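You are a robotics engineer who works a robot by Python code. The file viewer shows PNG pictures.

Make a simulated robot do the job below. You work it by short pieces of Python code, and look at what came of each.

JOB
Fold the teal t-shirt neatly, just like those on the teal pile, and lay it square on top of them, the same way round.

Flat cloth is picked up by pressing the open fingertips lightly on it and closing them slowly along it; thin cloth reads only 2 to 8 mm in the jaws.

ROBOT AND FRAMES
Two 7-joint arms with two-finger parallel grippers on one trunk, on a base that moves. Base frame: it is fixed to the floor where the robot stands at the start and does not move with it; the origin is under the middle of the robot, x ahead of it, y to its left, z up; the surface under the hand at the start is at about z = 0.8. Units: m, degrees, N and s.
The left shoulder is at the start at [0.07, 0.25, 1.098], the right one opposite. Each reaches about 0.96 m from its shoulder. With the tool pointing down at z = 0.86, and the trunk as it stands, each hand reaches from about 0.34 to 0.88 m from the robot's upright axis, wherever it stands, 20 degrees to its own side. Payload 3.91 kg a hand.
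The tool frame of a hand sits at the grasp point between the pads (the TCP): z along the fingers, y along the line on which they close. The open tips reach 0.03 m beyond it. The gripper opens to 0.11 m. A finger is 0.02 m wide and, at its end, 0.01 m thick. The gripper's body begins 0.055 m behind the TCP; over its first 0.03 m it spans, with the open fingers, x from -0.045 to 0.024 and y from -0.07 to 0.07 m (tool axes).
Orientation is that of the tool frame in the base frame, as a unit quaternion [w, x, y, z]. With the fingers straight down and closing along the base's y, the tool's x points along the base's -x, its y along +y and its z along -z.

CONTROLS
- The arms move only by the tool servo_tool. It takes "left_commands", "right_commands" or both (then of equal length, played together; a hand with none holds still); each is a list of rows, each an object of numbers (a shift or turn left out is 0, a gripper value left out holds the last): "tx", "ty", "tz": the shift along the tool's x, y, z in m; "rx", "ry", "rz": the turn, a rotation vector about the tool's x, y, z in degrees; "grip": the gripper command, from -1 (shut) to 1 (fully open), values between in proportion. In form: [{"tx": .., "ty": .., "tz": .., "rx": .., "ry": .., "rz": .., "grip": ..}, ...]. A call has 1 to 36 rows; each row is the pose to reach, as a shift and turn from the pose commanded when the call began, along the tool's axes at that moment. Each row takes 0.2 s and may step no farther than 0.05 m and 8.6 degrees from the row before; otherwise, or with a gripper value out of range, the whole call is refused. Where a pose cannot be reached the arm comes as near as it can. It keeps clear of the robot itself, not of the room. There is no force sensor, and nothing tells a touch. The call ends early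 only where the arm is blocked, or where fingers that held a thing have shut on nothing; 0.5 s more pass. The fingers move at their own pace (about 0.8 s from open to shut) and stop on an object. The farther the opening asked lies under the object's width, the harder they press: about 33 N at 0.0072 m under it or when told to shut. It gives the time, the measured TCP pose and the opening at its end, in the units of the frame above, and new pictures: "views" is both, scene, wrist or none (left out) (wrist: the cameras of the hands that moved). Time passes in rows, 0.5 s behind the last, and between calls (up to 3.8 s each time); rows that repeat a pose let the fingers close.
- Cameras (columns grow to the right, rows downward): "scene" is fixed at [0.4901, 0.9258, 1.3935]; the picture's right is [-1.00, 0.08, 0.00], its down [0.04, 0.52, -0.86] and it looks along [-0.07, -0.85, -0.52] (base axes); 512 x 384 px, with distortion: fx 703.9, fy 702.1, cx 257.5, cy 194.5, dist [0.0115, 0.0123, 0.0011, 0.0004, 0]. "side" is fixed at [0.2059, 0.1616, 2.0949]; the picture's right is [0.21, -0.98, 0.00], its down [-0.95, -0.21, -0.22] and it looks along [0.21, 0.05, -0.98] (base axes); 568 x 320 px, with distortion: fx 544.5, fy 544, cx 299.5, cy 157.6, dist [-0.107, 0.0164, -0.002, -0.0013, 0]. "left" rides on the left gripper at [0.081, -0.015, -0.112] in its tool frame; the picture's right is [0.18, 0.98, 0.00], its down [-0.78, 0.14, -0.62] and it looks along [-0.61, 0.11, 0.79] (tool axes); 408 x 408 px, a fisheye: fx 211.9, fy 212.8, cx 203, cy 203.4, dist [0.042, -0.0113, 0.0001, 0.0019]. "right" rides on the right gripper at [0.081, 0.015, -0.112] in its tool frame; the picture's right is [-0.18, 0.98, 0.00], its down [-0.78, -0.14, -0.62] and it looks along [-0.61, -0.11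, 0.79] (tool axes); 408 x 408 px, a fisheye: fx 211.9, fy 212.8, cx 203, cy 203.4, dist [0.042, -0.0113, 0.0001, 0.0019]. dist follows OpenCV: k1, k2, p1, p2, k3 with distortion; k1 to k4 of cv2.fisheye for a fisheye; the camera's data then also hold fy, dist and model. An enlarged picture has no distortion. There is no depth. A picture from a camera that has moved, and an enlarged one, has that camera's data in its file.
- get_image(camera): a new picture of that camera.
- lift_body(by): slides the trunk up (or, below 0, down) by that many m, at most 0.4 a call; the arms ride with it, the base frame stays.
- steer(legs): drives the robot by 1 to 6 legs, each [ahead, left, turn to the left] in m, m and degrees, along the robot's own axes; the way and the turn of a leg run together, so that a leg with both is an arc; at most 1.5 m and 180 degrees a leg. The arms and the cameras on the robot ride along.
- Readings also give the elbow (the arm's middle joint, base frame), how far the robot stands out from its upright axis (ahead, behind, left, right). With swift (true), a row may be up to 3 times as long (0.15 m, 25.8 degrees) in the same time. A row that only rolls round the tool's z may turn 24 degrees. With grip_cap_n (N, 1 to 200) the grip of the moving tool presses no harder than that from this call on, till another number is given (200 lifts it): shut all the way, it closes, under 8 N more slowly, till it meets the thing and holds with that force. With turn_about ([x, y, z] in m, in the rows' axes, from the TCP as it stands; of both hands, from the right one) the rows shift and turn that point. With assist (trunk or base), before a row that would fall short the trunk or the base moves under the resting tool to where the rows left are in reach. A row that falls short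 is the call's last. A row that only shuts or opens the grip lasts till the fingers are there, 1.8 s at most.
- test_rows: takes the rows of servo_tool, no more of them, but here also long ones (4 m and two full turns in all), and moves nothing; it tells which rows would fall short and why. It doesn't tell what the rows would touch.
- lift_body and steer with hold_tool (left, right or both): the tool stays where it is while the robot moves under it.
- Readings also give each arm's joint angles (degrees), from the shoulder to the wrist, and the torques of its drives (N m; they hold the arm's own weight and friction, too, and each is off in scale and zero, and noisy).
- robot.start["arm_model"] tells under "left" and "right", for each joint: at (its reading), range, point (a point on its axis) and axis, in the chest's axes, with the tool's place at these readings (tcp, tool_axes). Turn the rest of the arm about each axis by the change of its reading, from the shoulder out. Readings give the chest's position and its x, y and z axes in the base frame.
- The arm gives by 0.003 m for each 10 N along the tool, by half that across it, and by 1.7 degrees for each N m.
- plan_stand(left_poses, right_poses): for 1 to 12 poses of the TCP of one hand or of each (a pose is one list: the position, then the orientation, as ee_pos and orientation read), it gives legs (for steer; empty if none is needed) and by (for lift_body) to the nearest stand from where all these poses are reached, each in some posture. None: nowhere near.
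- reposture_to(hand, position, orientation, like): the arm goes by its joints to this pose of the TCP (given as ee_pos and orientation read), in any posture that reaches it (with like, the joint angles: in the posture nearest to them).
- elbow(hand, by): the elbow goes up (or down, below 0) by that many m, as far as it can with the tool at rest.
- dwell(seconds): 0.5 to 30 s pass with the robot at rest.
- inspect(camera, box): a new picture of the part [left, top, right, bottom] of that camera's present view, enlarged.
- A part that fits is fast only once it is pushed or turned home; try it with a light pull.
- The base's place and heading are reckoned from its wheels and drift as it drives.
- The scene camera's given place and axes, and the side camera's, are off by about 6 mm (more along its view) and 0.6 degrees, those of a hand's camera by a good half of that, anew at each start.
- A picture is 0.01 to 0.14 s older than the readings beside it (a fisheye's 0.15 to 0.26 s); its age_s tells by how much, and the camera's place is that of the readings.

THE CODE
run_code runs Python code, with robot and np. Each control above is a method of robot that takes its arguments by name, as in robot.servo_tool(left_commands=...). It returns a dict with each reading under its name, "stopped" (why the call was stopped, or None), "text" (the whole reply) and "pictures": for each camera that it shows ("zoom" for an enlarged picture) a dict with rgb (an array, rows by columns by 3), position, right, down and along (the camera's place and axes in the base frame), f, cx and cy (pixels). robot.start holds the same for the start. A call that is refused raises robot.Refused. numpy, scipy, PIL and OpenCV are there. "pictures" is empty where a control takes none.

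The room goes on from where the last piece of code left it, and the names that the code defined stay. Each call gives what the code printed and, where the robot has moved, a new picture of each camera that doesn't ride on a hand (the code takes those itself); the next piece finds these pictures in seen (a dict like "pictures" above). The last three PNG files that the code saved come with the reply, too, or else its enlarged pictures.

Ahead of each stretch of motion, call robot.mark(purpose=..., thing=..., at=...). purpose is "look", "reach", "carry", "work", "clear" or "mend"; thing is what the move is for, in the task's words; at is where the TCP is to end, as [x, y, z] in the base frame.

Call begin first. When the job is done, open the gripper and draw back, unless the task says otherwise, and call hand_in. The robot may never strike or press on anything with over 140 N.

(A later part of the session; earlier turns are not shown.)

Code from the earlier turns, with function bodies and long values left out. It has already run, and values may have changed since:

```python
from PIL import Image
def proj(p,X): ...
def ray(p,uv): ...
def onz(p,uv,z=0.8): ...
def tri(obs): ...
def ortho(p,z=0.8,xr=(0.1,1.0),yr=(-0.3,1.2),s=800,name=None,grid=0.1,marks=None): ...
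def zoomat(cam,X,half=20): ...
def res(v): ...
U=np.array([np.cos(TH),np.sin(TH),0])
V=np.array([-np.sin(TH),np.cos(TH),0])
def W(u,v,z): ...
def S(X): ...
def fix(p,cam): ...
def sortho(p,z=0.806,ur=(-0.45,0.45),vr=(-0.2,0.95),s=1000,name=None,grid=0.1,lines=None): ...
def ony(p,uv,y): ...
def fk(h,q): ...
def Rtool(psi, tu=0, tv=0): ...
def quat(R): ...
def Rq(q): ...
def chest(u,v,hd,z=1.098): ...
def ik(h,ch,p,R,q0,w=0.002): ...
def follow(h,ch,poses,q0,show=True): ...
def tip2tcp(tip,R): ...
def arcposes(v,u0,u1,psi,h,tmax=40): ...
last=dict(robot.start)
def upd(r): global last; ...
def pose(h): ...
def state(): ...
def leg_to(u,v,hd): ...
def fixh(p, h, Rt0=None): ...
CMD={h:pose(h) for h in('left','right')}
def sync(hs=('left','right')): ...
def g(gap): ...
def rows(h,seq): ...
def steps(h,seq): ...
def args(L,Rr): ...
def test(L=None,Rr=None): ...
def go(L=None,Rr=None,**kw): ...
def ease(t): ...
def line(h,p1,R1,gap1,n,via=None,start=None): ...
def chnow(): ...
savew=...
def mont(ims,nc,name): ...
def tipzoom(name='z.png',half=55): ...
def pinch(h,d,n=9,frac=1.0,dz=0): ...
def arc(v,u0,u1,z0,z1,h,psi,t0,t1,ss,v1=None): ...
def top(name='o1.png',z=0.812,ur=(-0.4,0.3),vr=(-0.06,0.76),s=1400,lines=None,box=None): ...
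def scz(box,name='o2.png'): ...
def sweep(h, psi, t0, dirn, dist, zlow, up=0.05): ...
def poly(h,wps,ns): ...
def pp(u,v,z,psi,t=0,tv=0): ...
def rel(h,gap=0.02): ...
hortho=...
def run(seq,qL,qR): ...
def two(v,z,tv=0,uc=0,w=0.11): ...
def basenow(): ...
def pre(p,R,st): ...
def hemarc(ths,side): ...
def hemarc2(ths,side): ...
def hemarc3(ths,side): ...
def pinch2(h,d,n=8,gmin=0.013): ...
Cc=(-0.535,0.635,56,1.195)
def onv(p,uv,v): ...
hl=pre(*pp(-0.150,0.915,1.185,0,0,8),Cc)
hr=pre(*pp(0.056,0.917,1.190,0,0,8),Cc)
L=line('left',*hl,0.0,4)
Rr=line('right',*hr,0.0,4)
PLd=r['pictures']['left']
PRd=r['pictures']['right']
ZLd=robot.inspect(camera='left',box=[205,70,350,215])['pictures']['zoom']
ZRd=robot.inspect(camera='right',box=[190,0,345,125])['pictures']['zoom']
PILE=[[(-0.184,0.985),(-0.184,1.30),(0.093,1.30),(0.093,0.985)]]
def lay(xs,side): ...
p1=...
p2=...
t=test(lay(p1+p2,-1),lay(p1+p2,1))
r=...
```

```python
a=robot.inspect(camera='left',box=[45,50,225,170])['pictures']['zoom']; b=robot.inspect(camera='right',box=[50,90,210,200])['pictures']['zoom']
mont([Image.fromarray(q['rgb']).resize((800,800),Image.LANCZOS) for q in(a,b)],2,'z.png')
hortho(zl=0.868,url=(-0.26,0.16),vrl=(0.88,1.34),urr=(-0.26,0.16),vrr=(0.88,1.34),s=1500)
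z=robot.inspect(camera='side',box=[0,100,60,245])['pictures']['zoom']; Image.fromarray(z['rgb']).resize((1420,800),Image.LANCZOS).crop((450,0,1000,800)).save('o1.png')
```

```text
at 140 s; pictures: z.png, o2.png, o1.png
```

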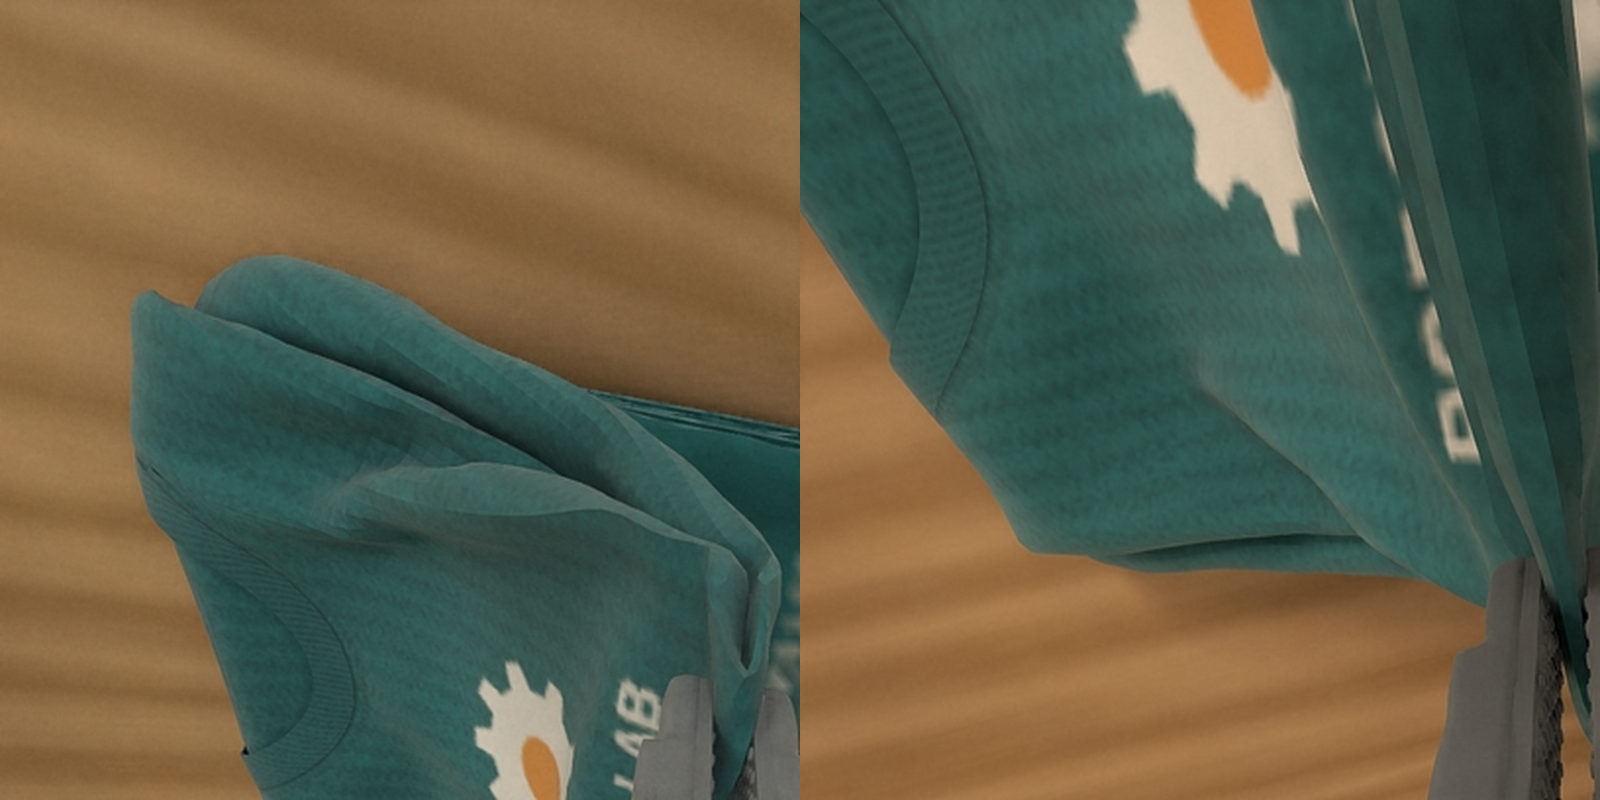

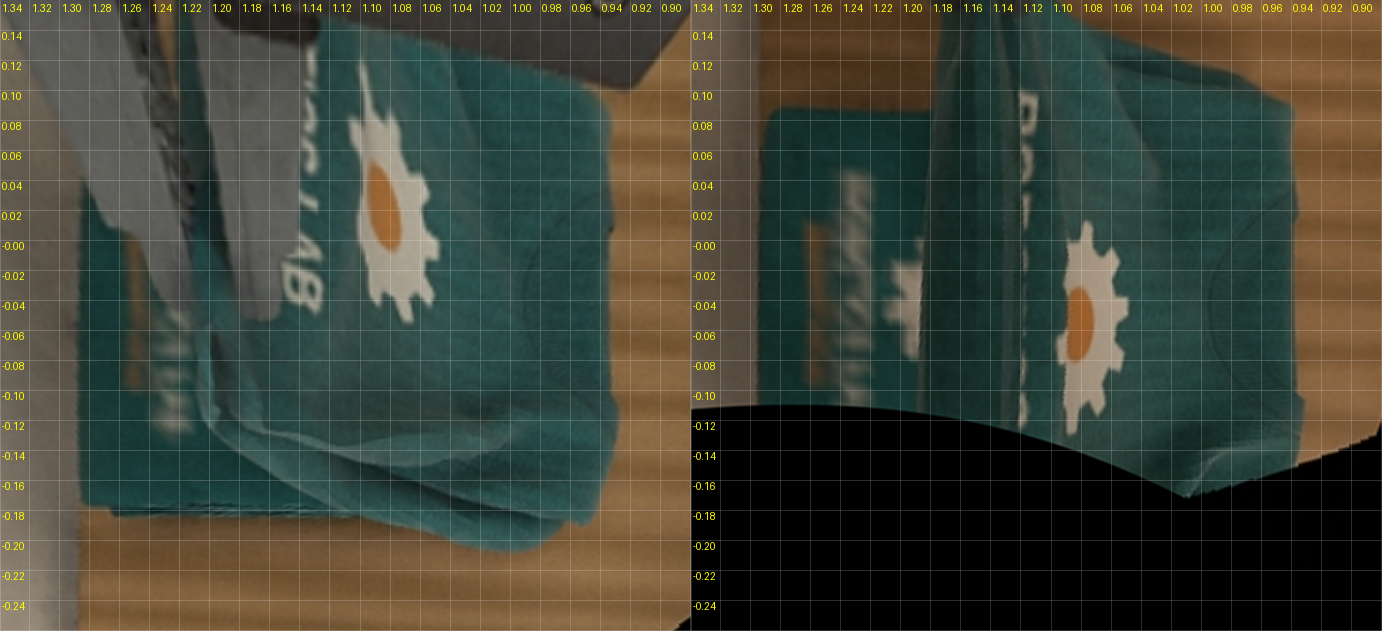

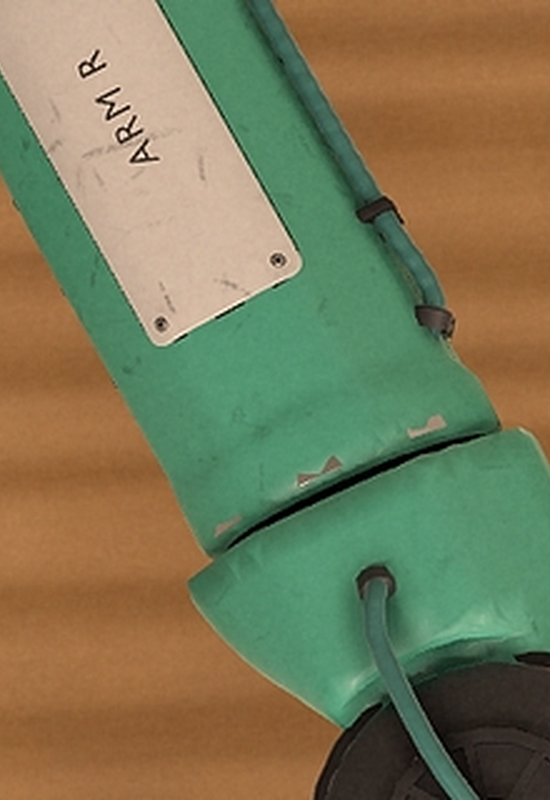

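```python
def lay2(xs,side,du=0.003):
    return [(p+U*du*min(1,(i+1)/4),R,gp) for i,(p,R,gp) in enumerate(lay(xs,side))]
p2=[(0.164,0.184),(0.183,0.168),(0.203,0.148),(0.222,0.126),(0.239,0.103),(0.254,0.080),(0.266,0.058),(0.275,0.041),(0.280,0.031),(0.282,0.026)]
L=lay2(p2,-1); Rr=lay2(p2,1)
t=test(L,Rr)
def look(z=0.875):
    zz=robot.inspect(camera='side',box=[0,90,110,250])['pictures']['zoom']
    a=sortho(fix(zz,'side'),z=z,ur=(-0.26,0.16),vr=(0.88,1.08),s=1500,grid=0.05,lines=PILE)
    pl=robot.get_image(camera='left')['pictures']['left']; pr=robot.get_image(camera='right')['pictures']['right']
    b=[sortho(fixh(p,h),z=z,ur=(-0.26,0.16),vr=(0.88,1.36),s=1500,grid=0.05,lines=PILE) for p,h in((pl,'left'),(pr,'right'))]
    M=Image.new('RGB',(a.width+2*b[0].width,a.height)); M.paste(b[0],(0,0)); M.paste(b[1],(b[0].width,0)); M.paste(a,(2*b[0].width,0)); M.save('o1.png')
if 'short' not in t['text']:
    r=go(L,Rr,views='wrist'); state(); savew(r); print(S(np.array(last['left_elbow']))); look()
```

```text
steps (np.float64(0.029), np.float64(0.7)) (np.float64(0.029), np.float64(0.7))
every row is in reach
left tcp [-0.1434  1.2497  0.9131] tip [-0.1433  1.2583  0.8844] gap 0.0072 q [88.7, 8.3, -103.7, 64.8, 77.6, -77.5, 4.4] tq [30.25, 5.16, 9.33, 1.22, -0.45, -0.28, 0.18]
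right tcp [0.0619 1.2506 0.9187] tip [0.0619 1.2593 0.89  ] gap 0.007 q [83.8, 11.3, -92.5, 36.6, -87.8, 66.1, -99.9] tq [27.8, 0.92, 5.22, -1.87, -0.58, -1.26, -0.07]
base [-0.539  0.627  0.   ] 55.2 chest z 1.1942 t 142.5
[-0.50786509  1.17564438  1.181     ]
at 143 s; pictures: scene, side, w.png, o1.png
```

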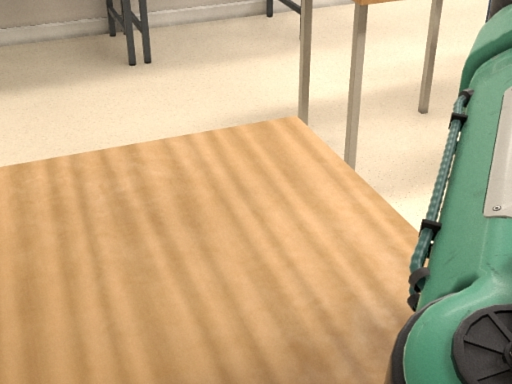

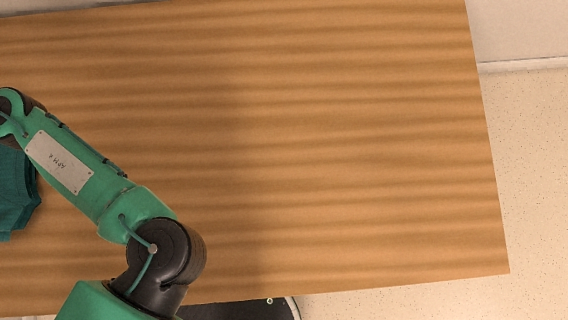

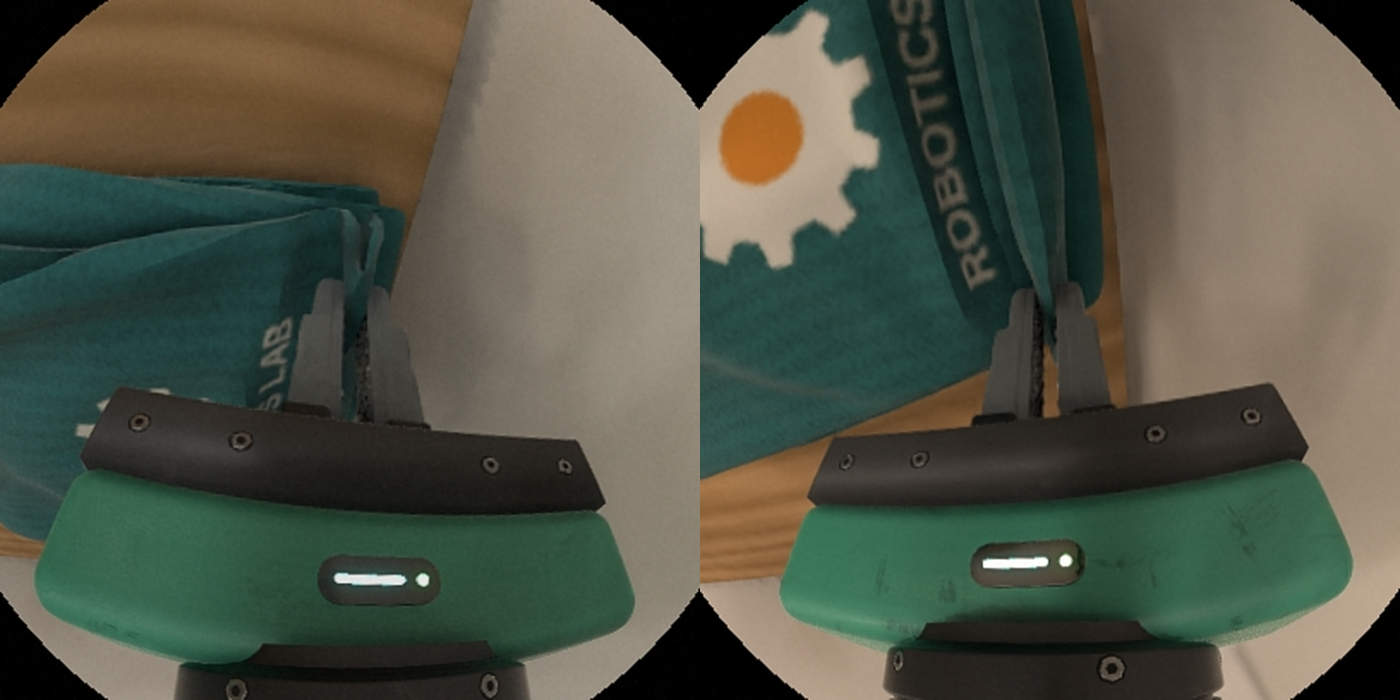

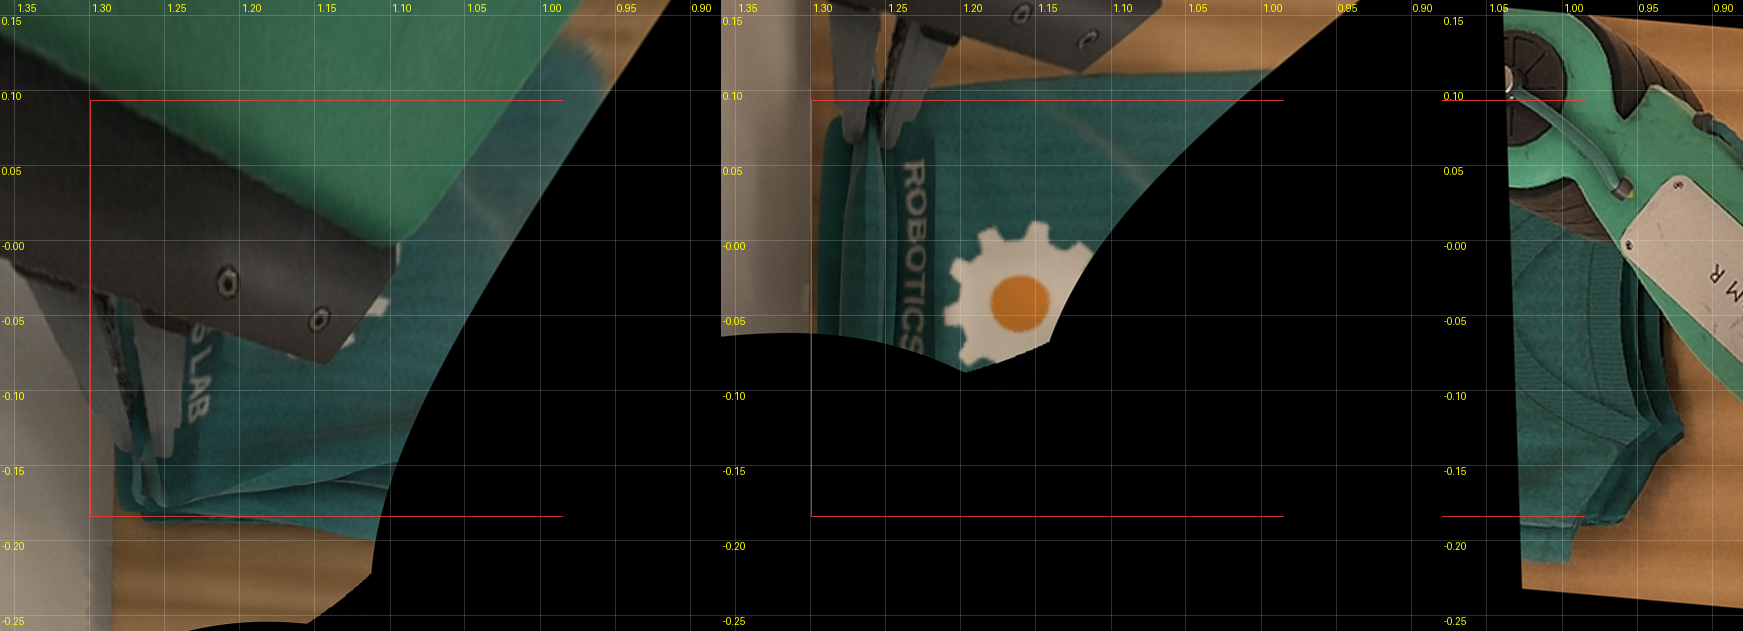

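```python
robot.mark(purpose='clear',thing='folded teal t-shirt: let go on the pile',at=list(W(-0.143,1.265,0.92)))
def openout(h,gap1,n=4):
    p0,R0=CMD[h]; y=R0[:,1]*np.sign(R0[:,1]@V); out=[]
    for i in range(1,n+1):
        gp=0.007+(gap1-0.007)*i/n; out.append((p0+y*(gp-0.007)/2,R0,gp))
    return out
L=openout('left',0.04); Rr=openout('right',0.04)
t=test(L,Rr)
if 'short' not in t['text']:
    r=go(L,Rr,views='wrist'); state(); savew(r); tipzoom(half=75)
```

```text
steps (np.float64(0.004), np.float64(0.0)) (np.float64(0.004), np.float64(0.0))
every row is in reach
left tcp [-0.1428  1.2655  0.9171] tip [-0.1427  1.2742  0.8884] gap 0.0403 q [88.8, 8.2, -103.3, 62.4, 77.7, -77.3, 2.1] tq [30.74, 3.42, 9.63, 0.48, -0.17, 0.09, 0.13]
right tcp [0.0632 1.2657 0.9232] tip [0.063  1.2743 0.8945] gap 0.04 q [83.9, 6.9, -91.5, 28.4, -86.7, 67.0, -104.0] tq [29.38, 0.21, 5.48, -0.15, -0.13, -0.88, -0.13]
base [-0.539  0.627  0.   ] 55.2 chest z 1.1941 t 144.6
at 145 s; pictures: scene, side, w.png, z.png
```

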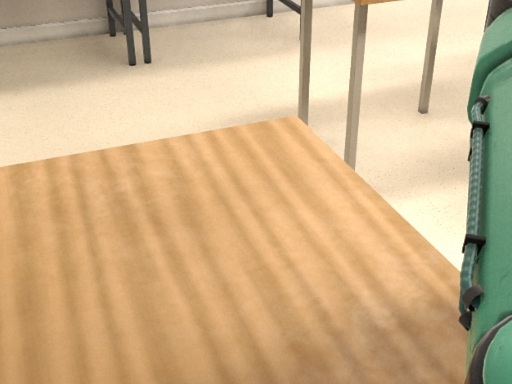

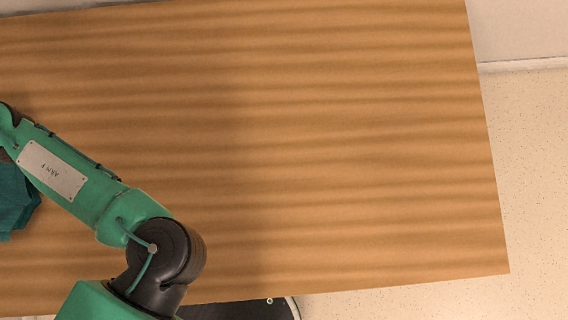

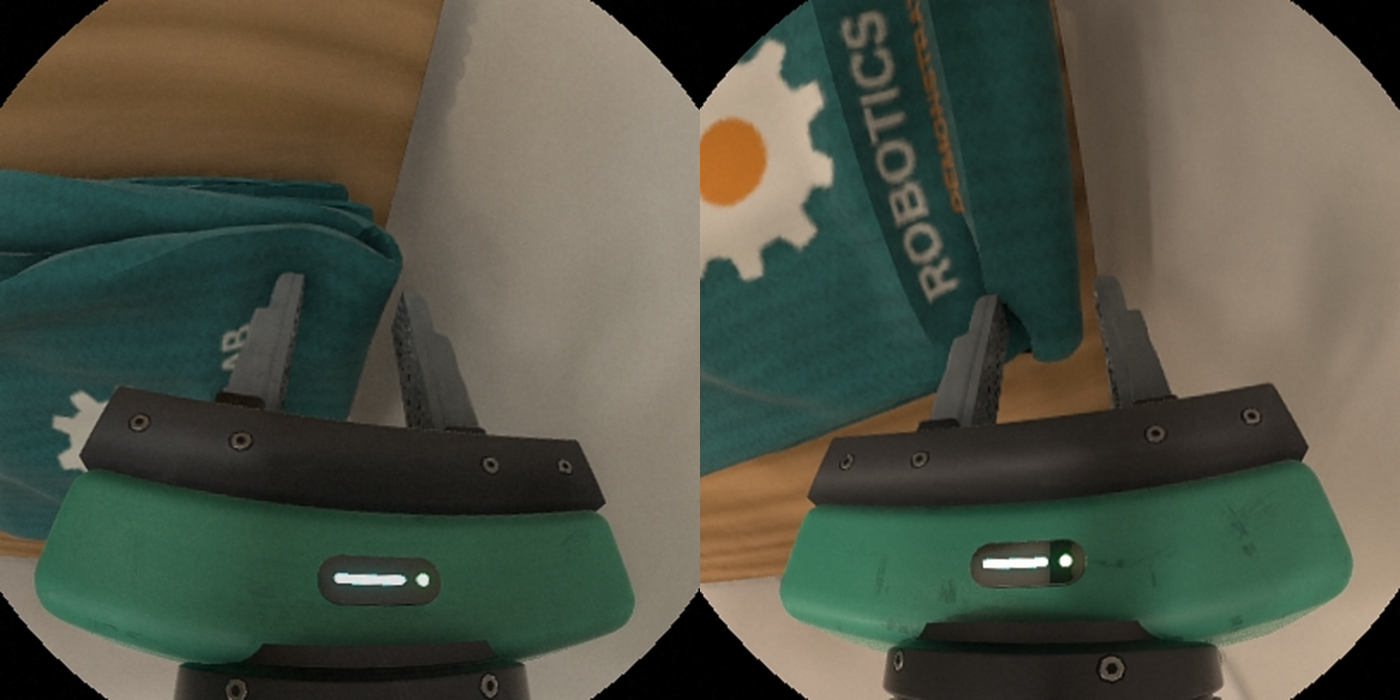

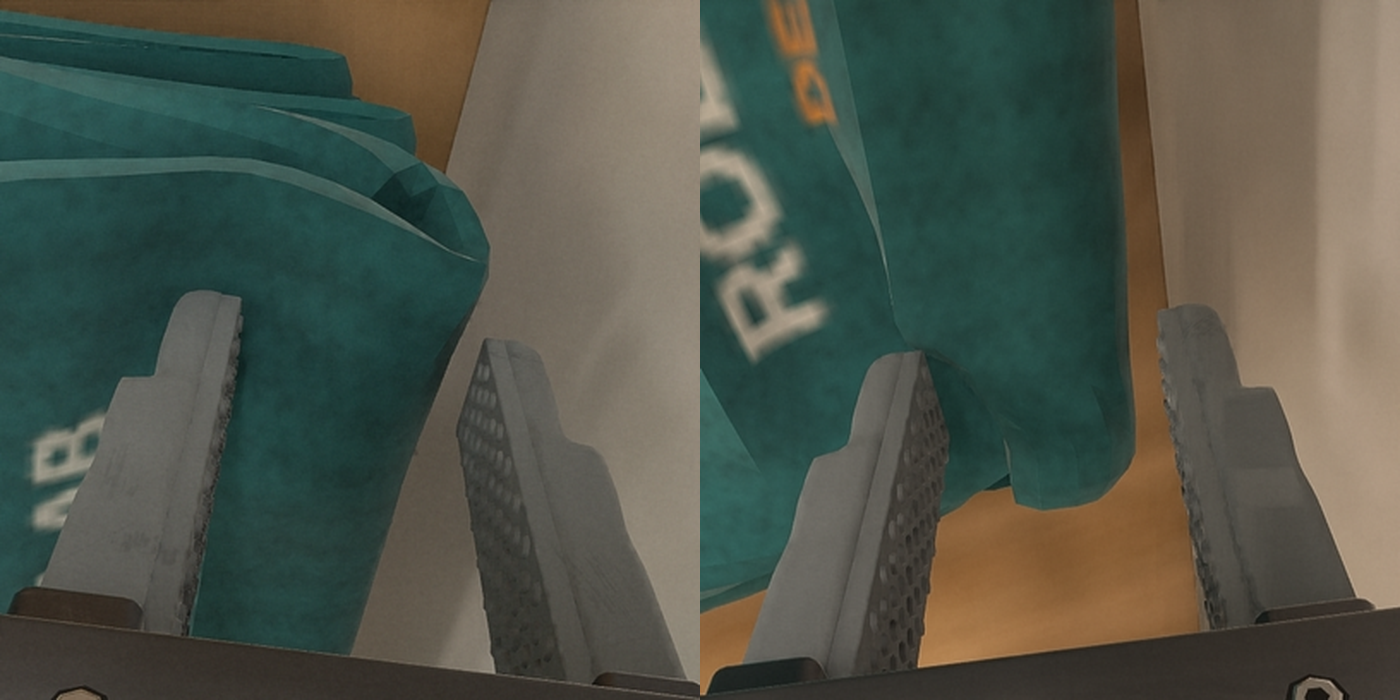

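```python
robot.mark(purpose='clear',thing='folded teal t-shirt: lift off',at=list(W(-0.225,1.09,1.02)))
L=line('left',*pp(-0.225,1.09,0.99,0,0,0),0.07,10,via=W(-0.145,1.24,1.01)); Rr=line('right',*pp(0.13,1.09,0.995,0,0,0),0.07,10,via=W(0.063,1.235,1.015))
t=test(L,Rr)
if 'short' not in t['text']:
    r=go(L,Rr,views='wrist'); state(); savew(r); print(S(np.array(last['left_elbow']))); look()
```

```text
steps (np.float64(0.03), np.float64(2.1)) (np.float64(0.029), np.float64(2.1))
every row is in reach
left tcp [-0.2236  1.0918  1.0194] tip [-0.2238  1.0917  0.9894] gap 0.0696 q [95.3, 19.2, -94.1, 96.4, 94.7, -87.2, 21.4] tq [27.81, 4.05, 11.56, 1.39, -0.13, 0.07, 0.32]
right tcp [0.1303 1.0921 1.0246] tip [0.1304 1.0921 0.9946] gap 0.0711 q [95.1, 31.1, -96.5, 59.7, -84.6, 88.8, -96.5] tq [25.58, -0.72, 8.7, -1.45, -0.17, -0.51, 0.05]
base [-0.539  0.627  0.   ] 55.2 chest z 1.1944 t 148.2
[-0.57851061  1.20504933  1.2291    ]
at 148 s; pictures: scene, side, w.png, o1.png
```

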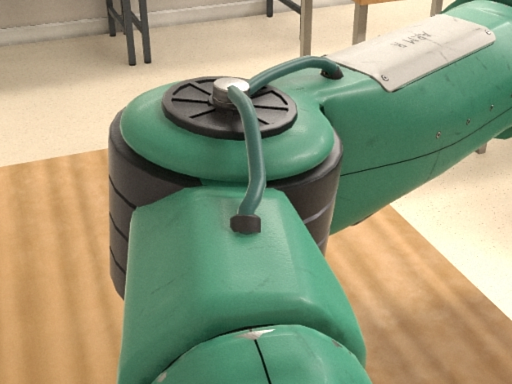

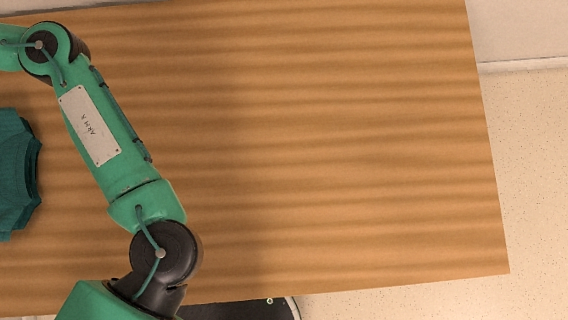

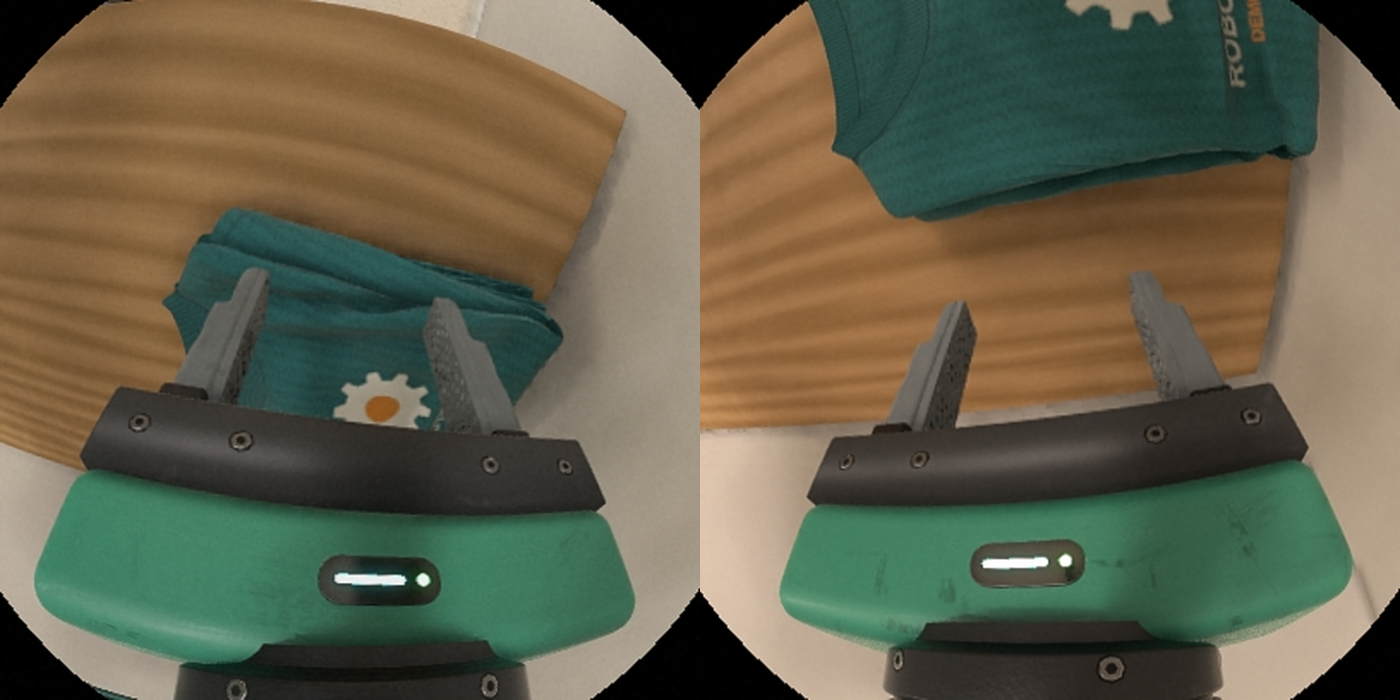

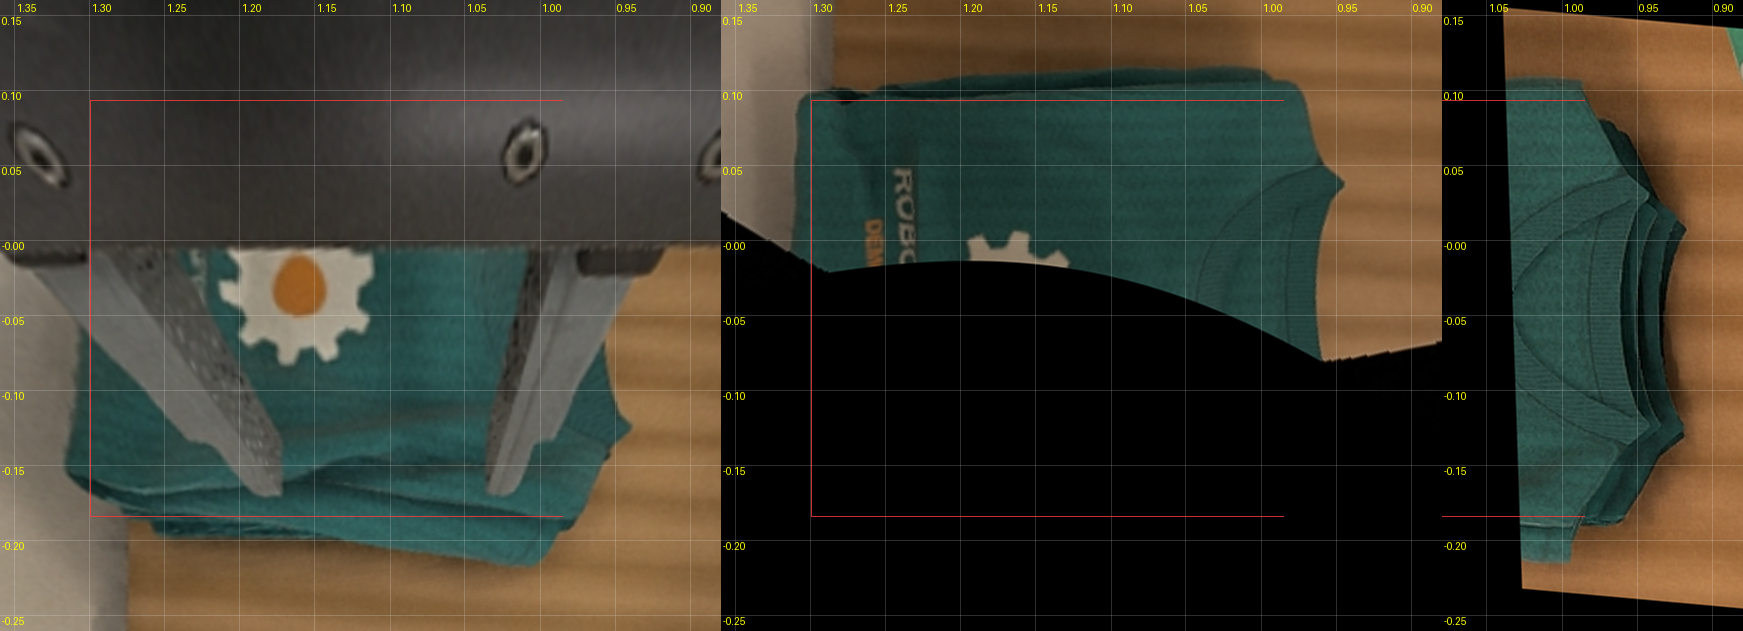

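```python
a=robot.inspect(camera='left',box=[85,105,215,205])['pictures']['zoom']; b=robot.inspect(camera='left',box=[215,125,340,230])['pictures']['zoom']
c=robot.inspect(camera='right',box=[70,40,220,150])['pictures']['zoom']; d_=robot.inspect(camera='right',box=[240,10,375,120])['pictures']['zoom']
mont([Image.fromarray(q['rgb']).resize((700,700),Image.LANCZOS) for q in(a,b,c,d_)],2,'z.png')
z=robot.inspect(camera='side',box=[0,100,55,250])['pictures']['zoom']; print(z['rgb'].shape)
z1=robot.inspect(camera='side',box=[0,190,90,250])['pictures']['zoom'];z2=robot.inspect(camera='side',box=[0,98,90,158])['pictures']['zoom']
mont([Image.fromarray(q['rgb']).resize((852,480),Image.LANCZOS) for q in(z2,z1)],1,'o2.png')
```

```text
(319, 568, 3)
at 148 s; pictures: z.png, o2.png
```

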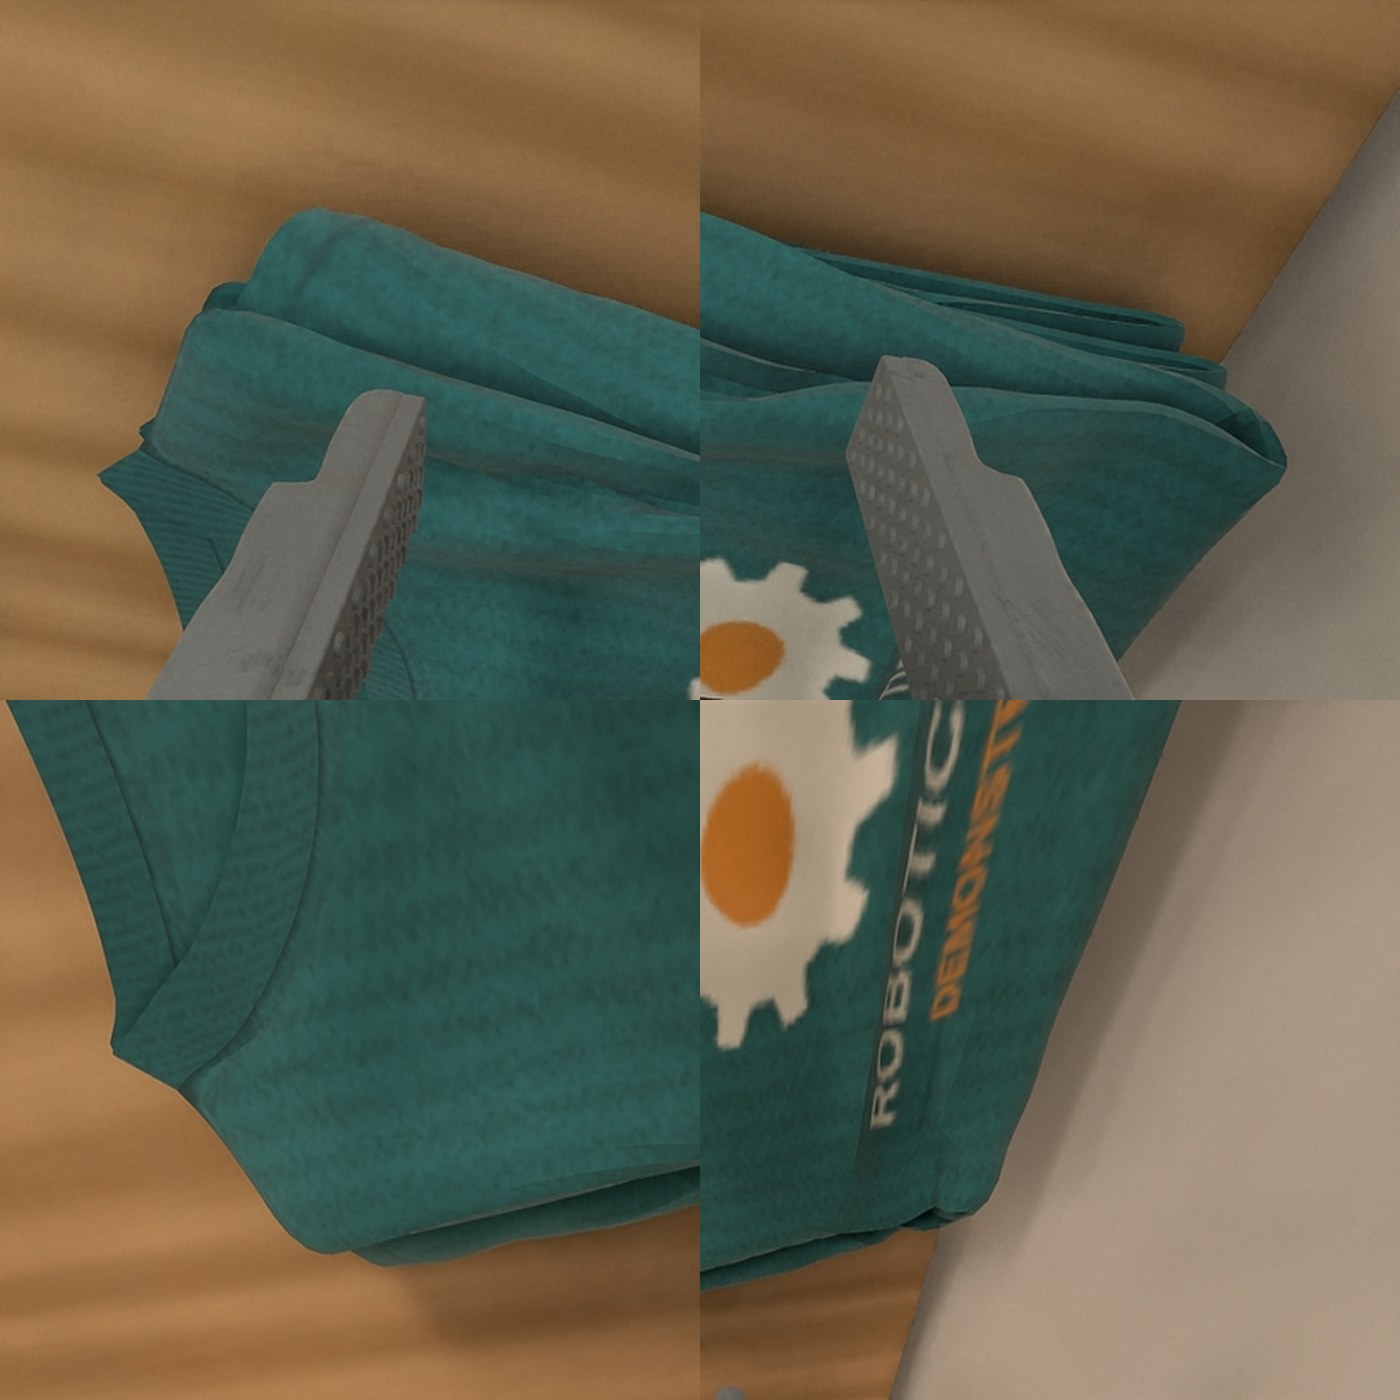

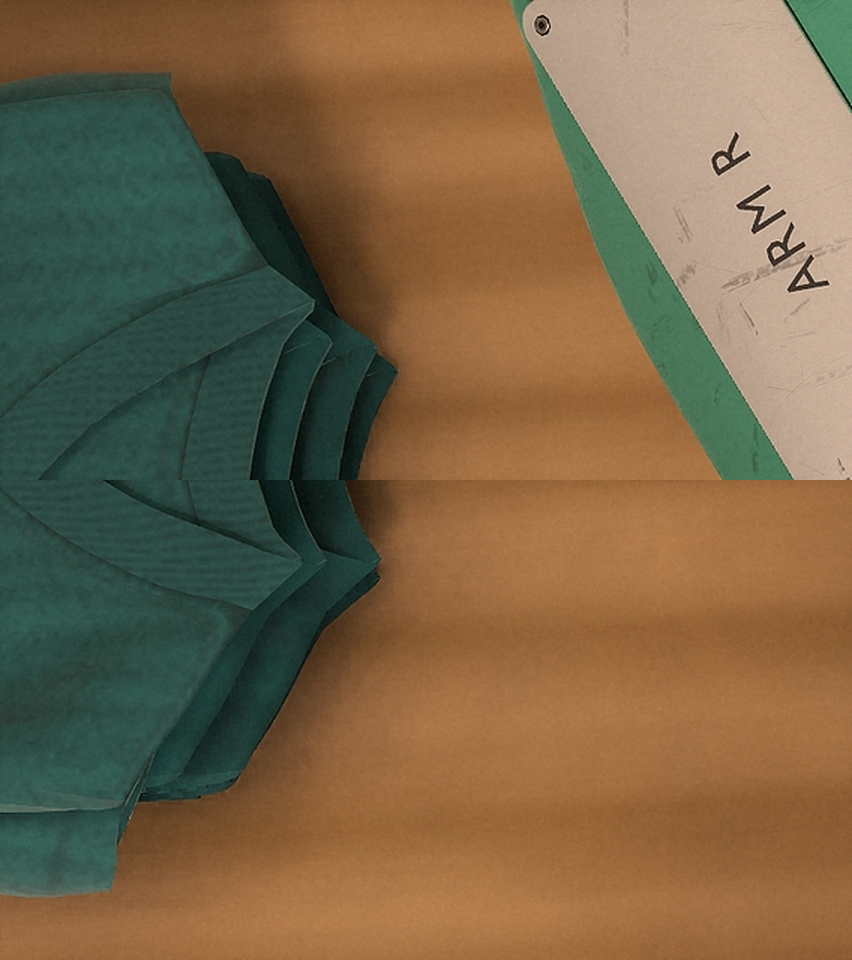

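```python
robot.mark(purpose='mend',thing='folded teal t-shirt: tuck the bulging sides in line with the pile',at=list(W(-0.183,1.052,0.896)))
L=line('left',*pp(-0.240,1.052,0.838,0),0.07,8,via=W(-0.245,1.055,0.96)); Rr=line('right',*pp(0.138,1.068,0.848,0),0.10,8,via=W(0.143,1.07,0.965))
aL=L[-1]; aR=Rr[-1]
def cont(a,wps,ns):
    out=[]; st=a
    for (p,R,gp),n in zip(wps,ns):
        for i in range(1,n+1): out.append((st[0]+(p-st[0])*i/n,R,gp))
        st=(p,R,gp)
    return out
L+=cont(aL,[(*pp(-0.226,1.052,0.839,0),0.07),(*pp(-0.200,1.052,0.860,0),0.07),(*pp(-0.184,1.052,0.865,0),0.07)],[2,5,3])
Rr+=cont(aR,[(*pp(0.126,1.068,0.850,0),0.10),(*pp(0.108,1.068,0.865,0),0.10),(*pp(0.097,1.068,0.870,0),0.10)],[2,5,3])
t=test(L,Rr)
if 'short' not in t['text']:
    r=go(L,Rr,views='wrist'); state(); savew(r); print(S(np.array(last['left_elbow']))); look()
    z1=robot.inspect(camera='side',box=[0,190,90,250])['pictures']['zoom'];z2=robot.inspect(camera='side',box=[0,98,90,158])['pictures']['zoom']
    mont([Image.fromarray(q['rgb']).resize((852,480),Image.LANCZOS) for q in(z2,z1)],1,'o2.png')
```

```text
steps (np.float64(0.025), np.float64(0.0)) (np.float64(0.024), np.float64(0.0))
every row is in reach
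left tcp [-0.1836  1.0532  0.8944] tip [-0.1838  1.0531  0.8644] gap 0.0696 q [85.6, 10.9, -100.2, 90.0, 85.6, -79.1, 24.4] tq [27.61, 3.69, 11.82, 2.78, -0.2, 0.27, 0.23]
right tcp [0.0975 1.07   0.8997] tip [0.0975 1.07   0.8697] gap 0.0998 q [86.3, 34.2, -99.4, 68.8, -88.9, 78.1, -90.1] tq [23.78, 1.17, 8.12, -0.16, 0.21, -0.83, 0.12]
base [-0.539  0.627  0.   ] 55.2 chest z 1.1931 t 152.1
[-0.52467041  1.18288532  1.1592    ]
at 152 s; pictures: scene, side, w.png, o1.png, o2.png
```

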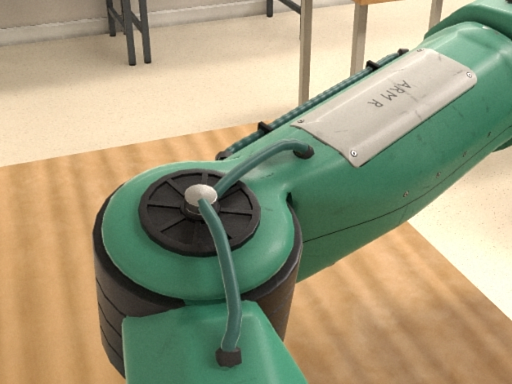

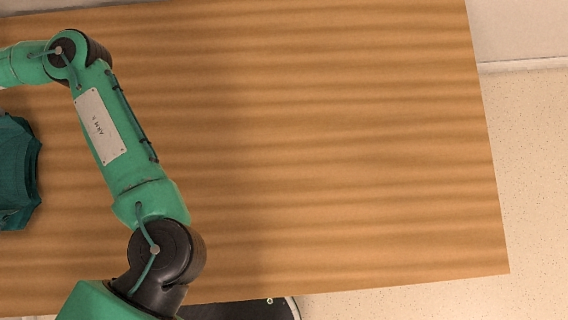

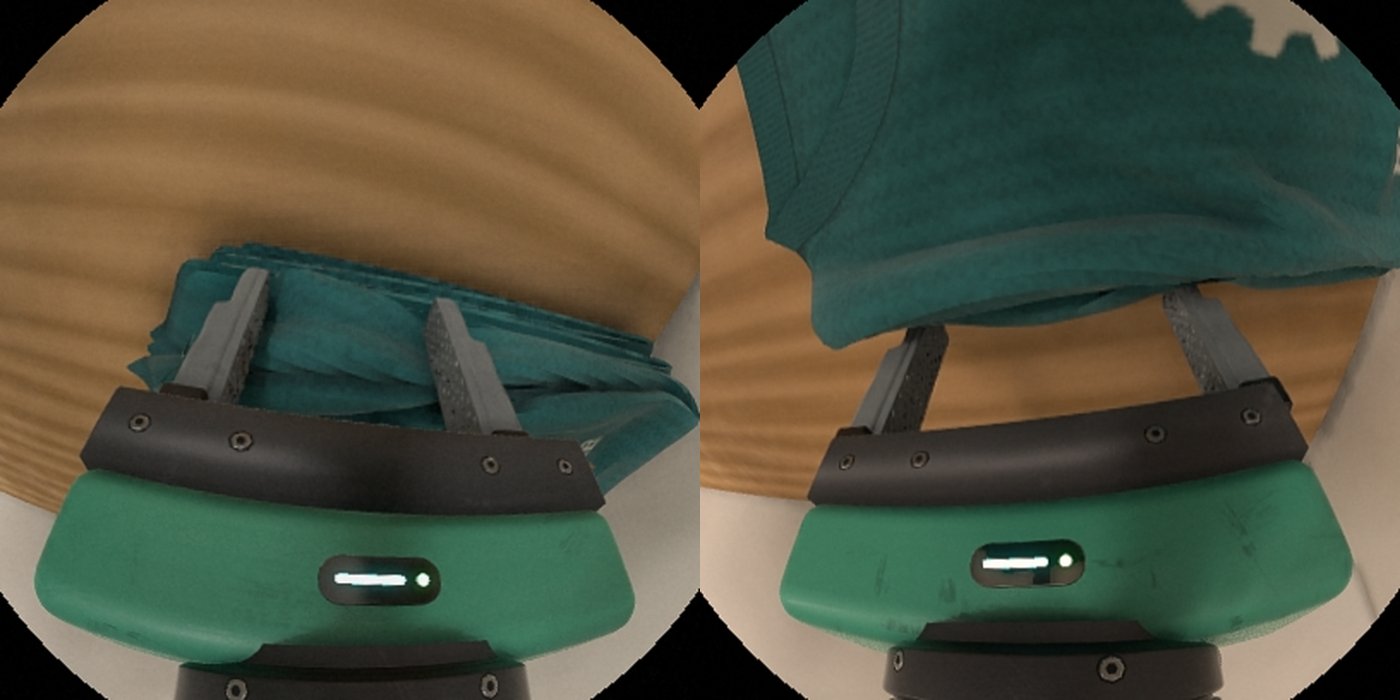

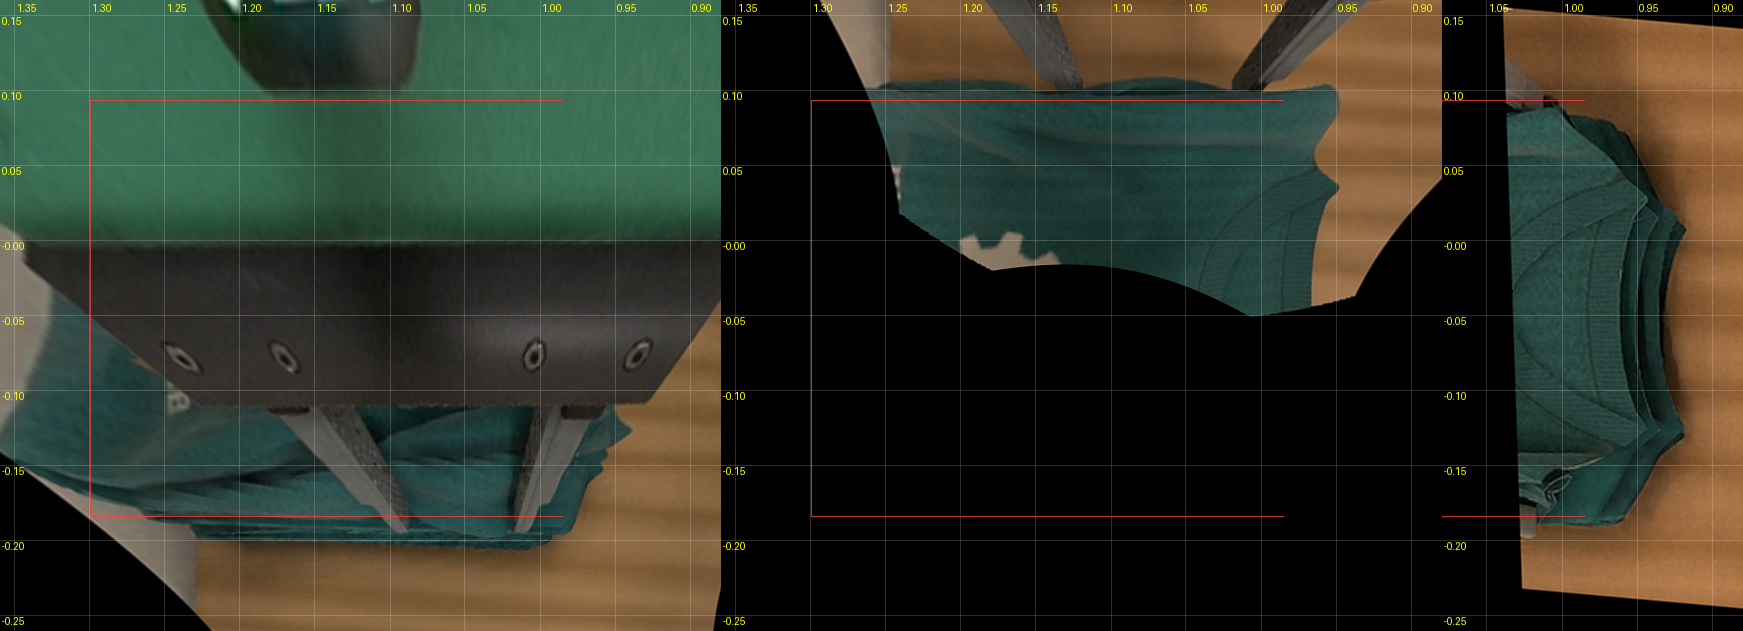

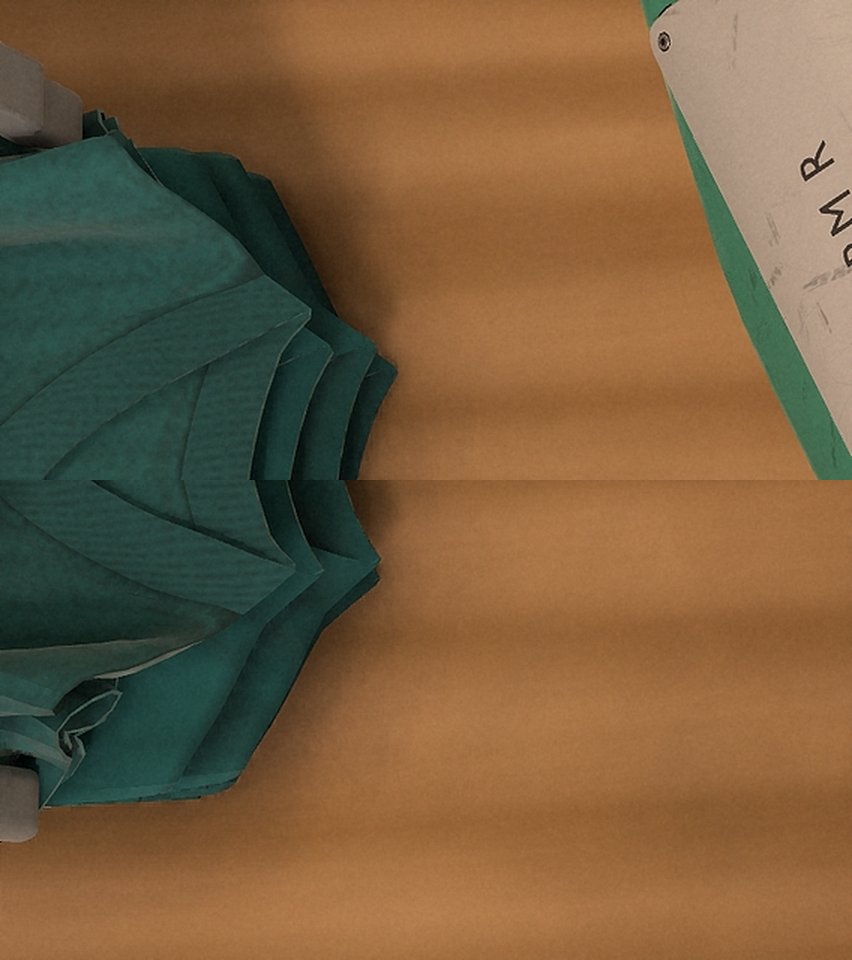

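```python
robot.mark(purpose='clear',thing='folded teal t-shirt: draw back from its sides',at=list(W(-0.235,1.06,0.95)))
L=line('left',*pp(-0.235,1.06,0.92,0),0.07,6,via=W(-0.24,1.052,0.885)); Rr=line('right',*pp(0.14,1.068,0.925,0),0.10,6,via=W(0.145,1.068,0.89))
r=go(L,Rr,views='wrist'); state(); savew(r); look()
def sidez():
    z1=robot.inspect(camera='side',box=[0,190,90,250])['pictures']['zoom'];z2=robot.inspect(camera='side',box=[0,98,90,158])['pictures']['zoom']
    mont([Image.fromarray(q['rgb']).resize((852,480),Image.LANCZOS) for q in(z2,z1)],1,'o2.png')
sidez()
```

```text
left tcp [-0.2341  1.0618  0.9491] tip [-0.2341  1.0617  0.9191] gap 0.0696 q [90.8, 18.7, -98.0, 100.7, 89.3, -82.2, 26.5] tq [26.88, 3.35, 11.66, 1.56, 0.06, -0.14, 0.2]
right tcp [0.1401 1.0699 0.954 ] tip [0.14  1.07  0.924] gap 0.0998 q [90.2, 34.6, -97.4, 63.0, -86.6, 83.3, -96.5] tq [25.37, -0.85, 8.75, -0.44, -0.22, -0.65, 0.0]
base [-0.539  0.627  0.   ] 55.2 chest z 1.1891 t 154.0
at 154 s; pictures: scene, side, w.png, o1.png, o2.png
```

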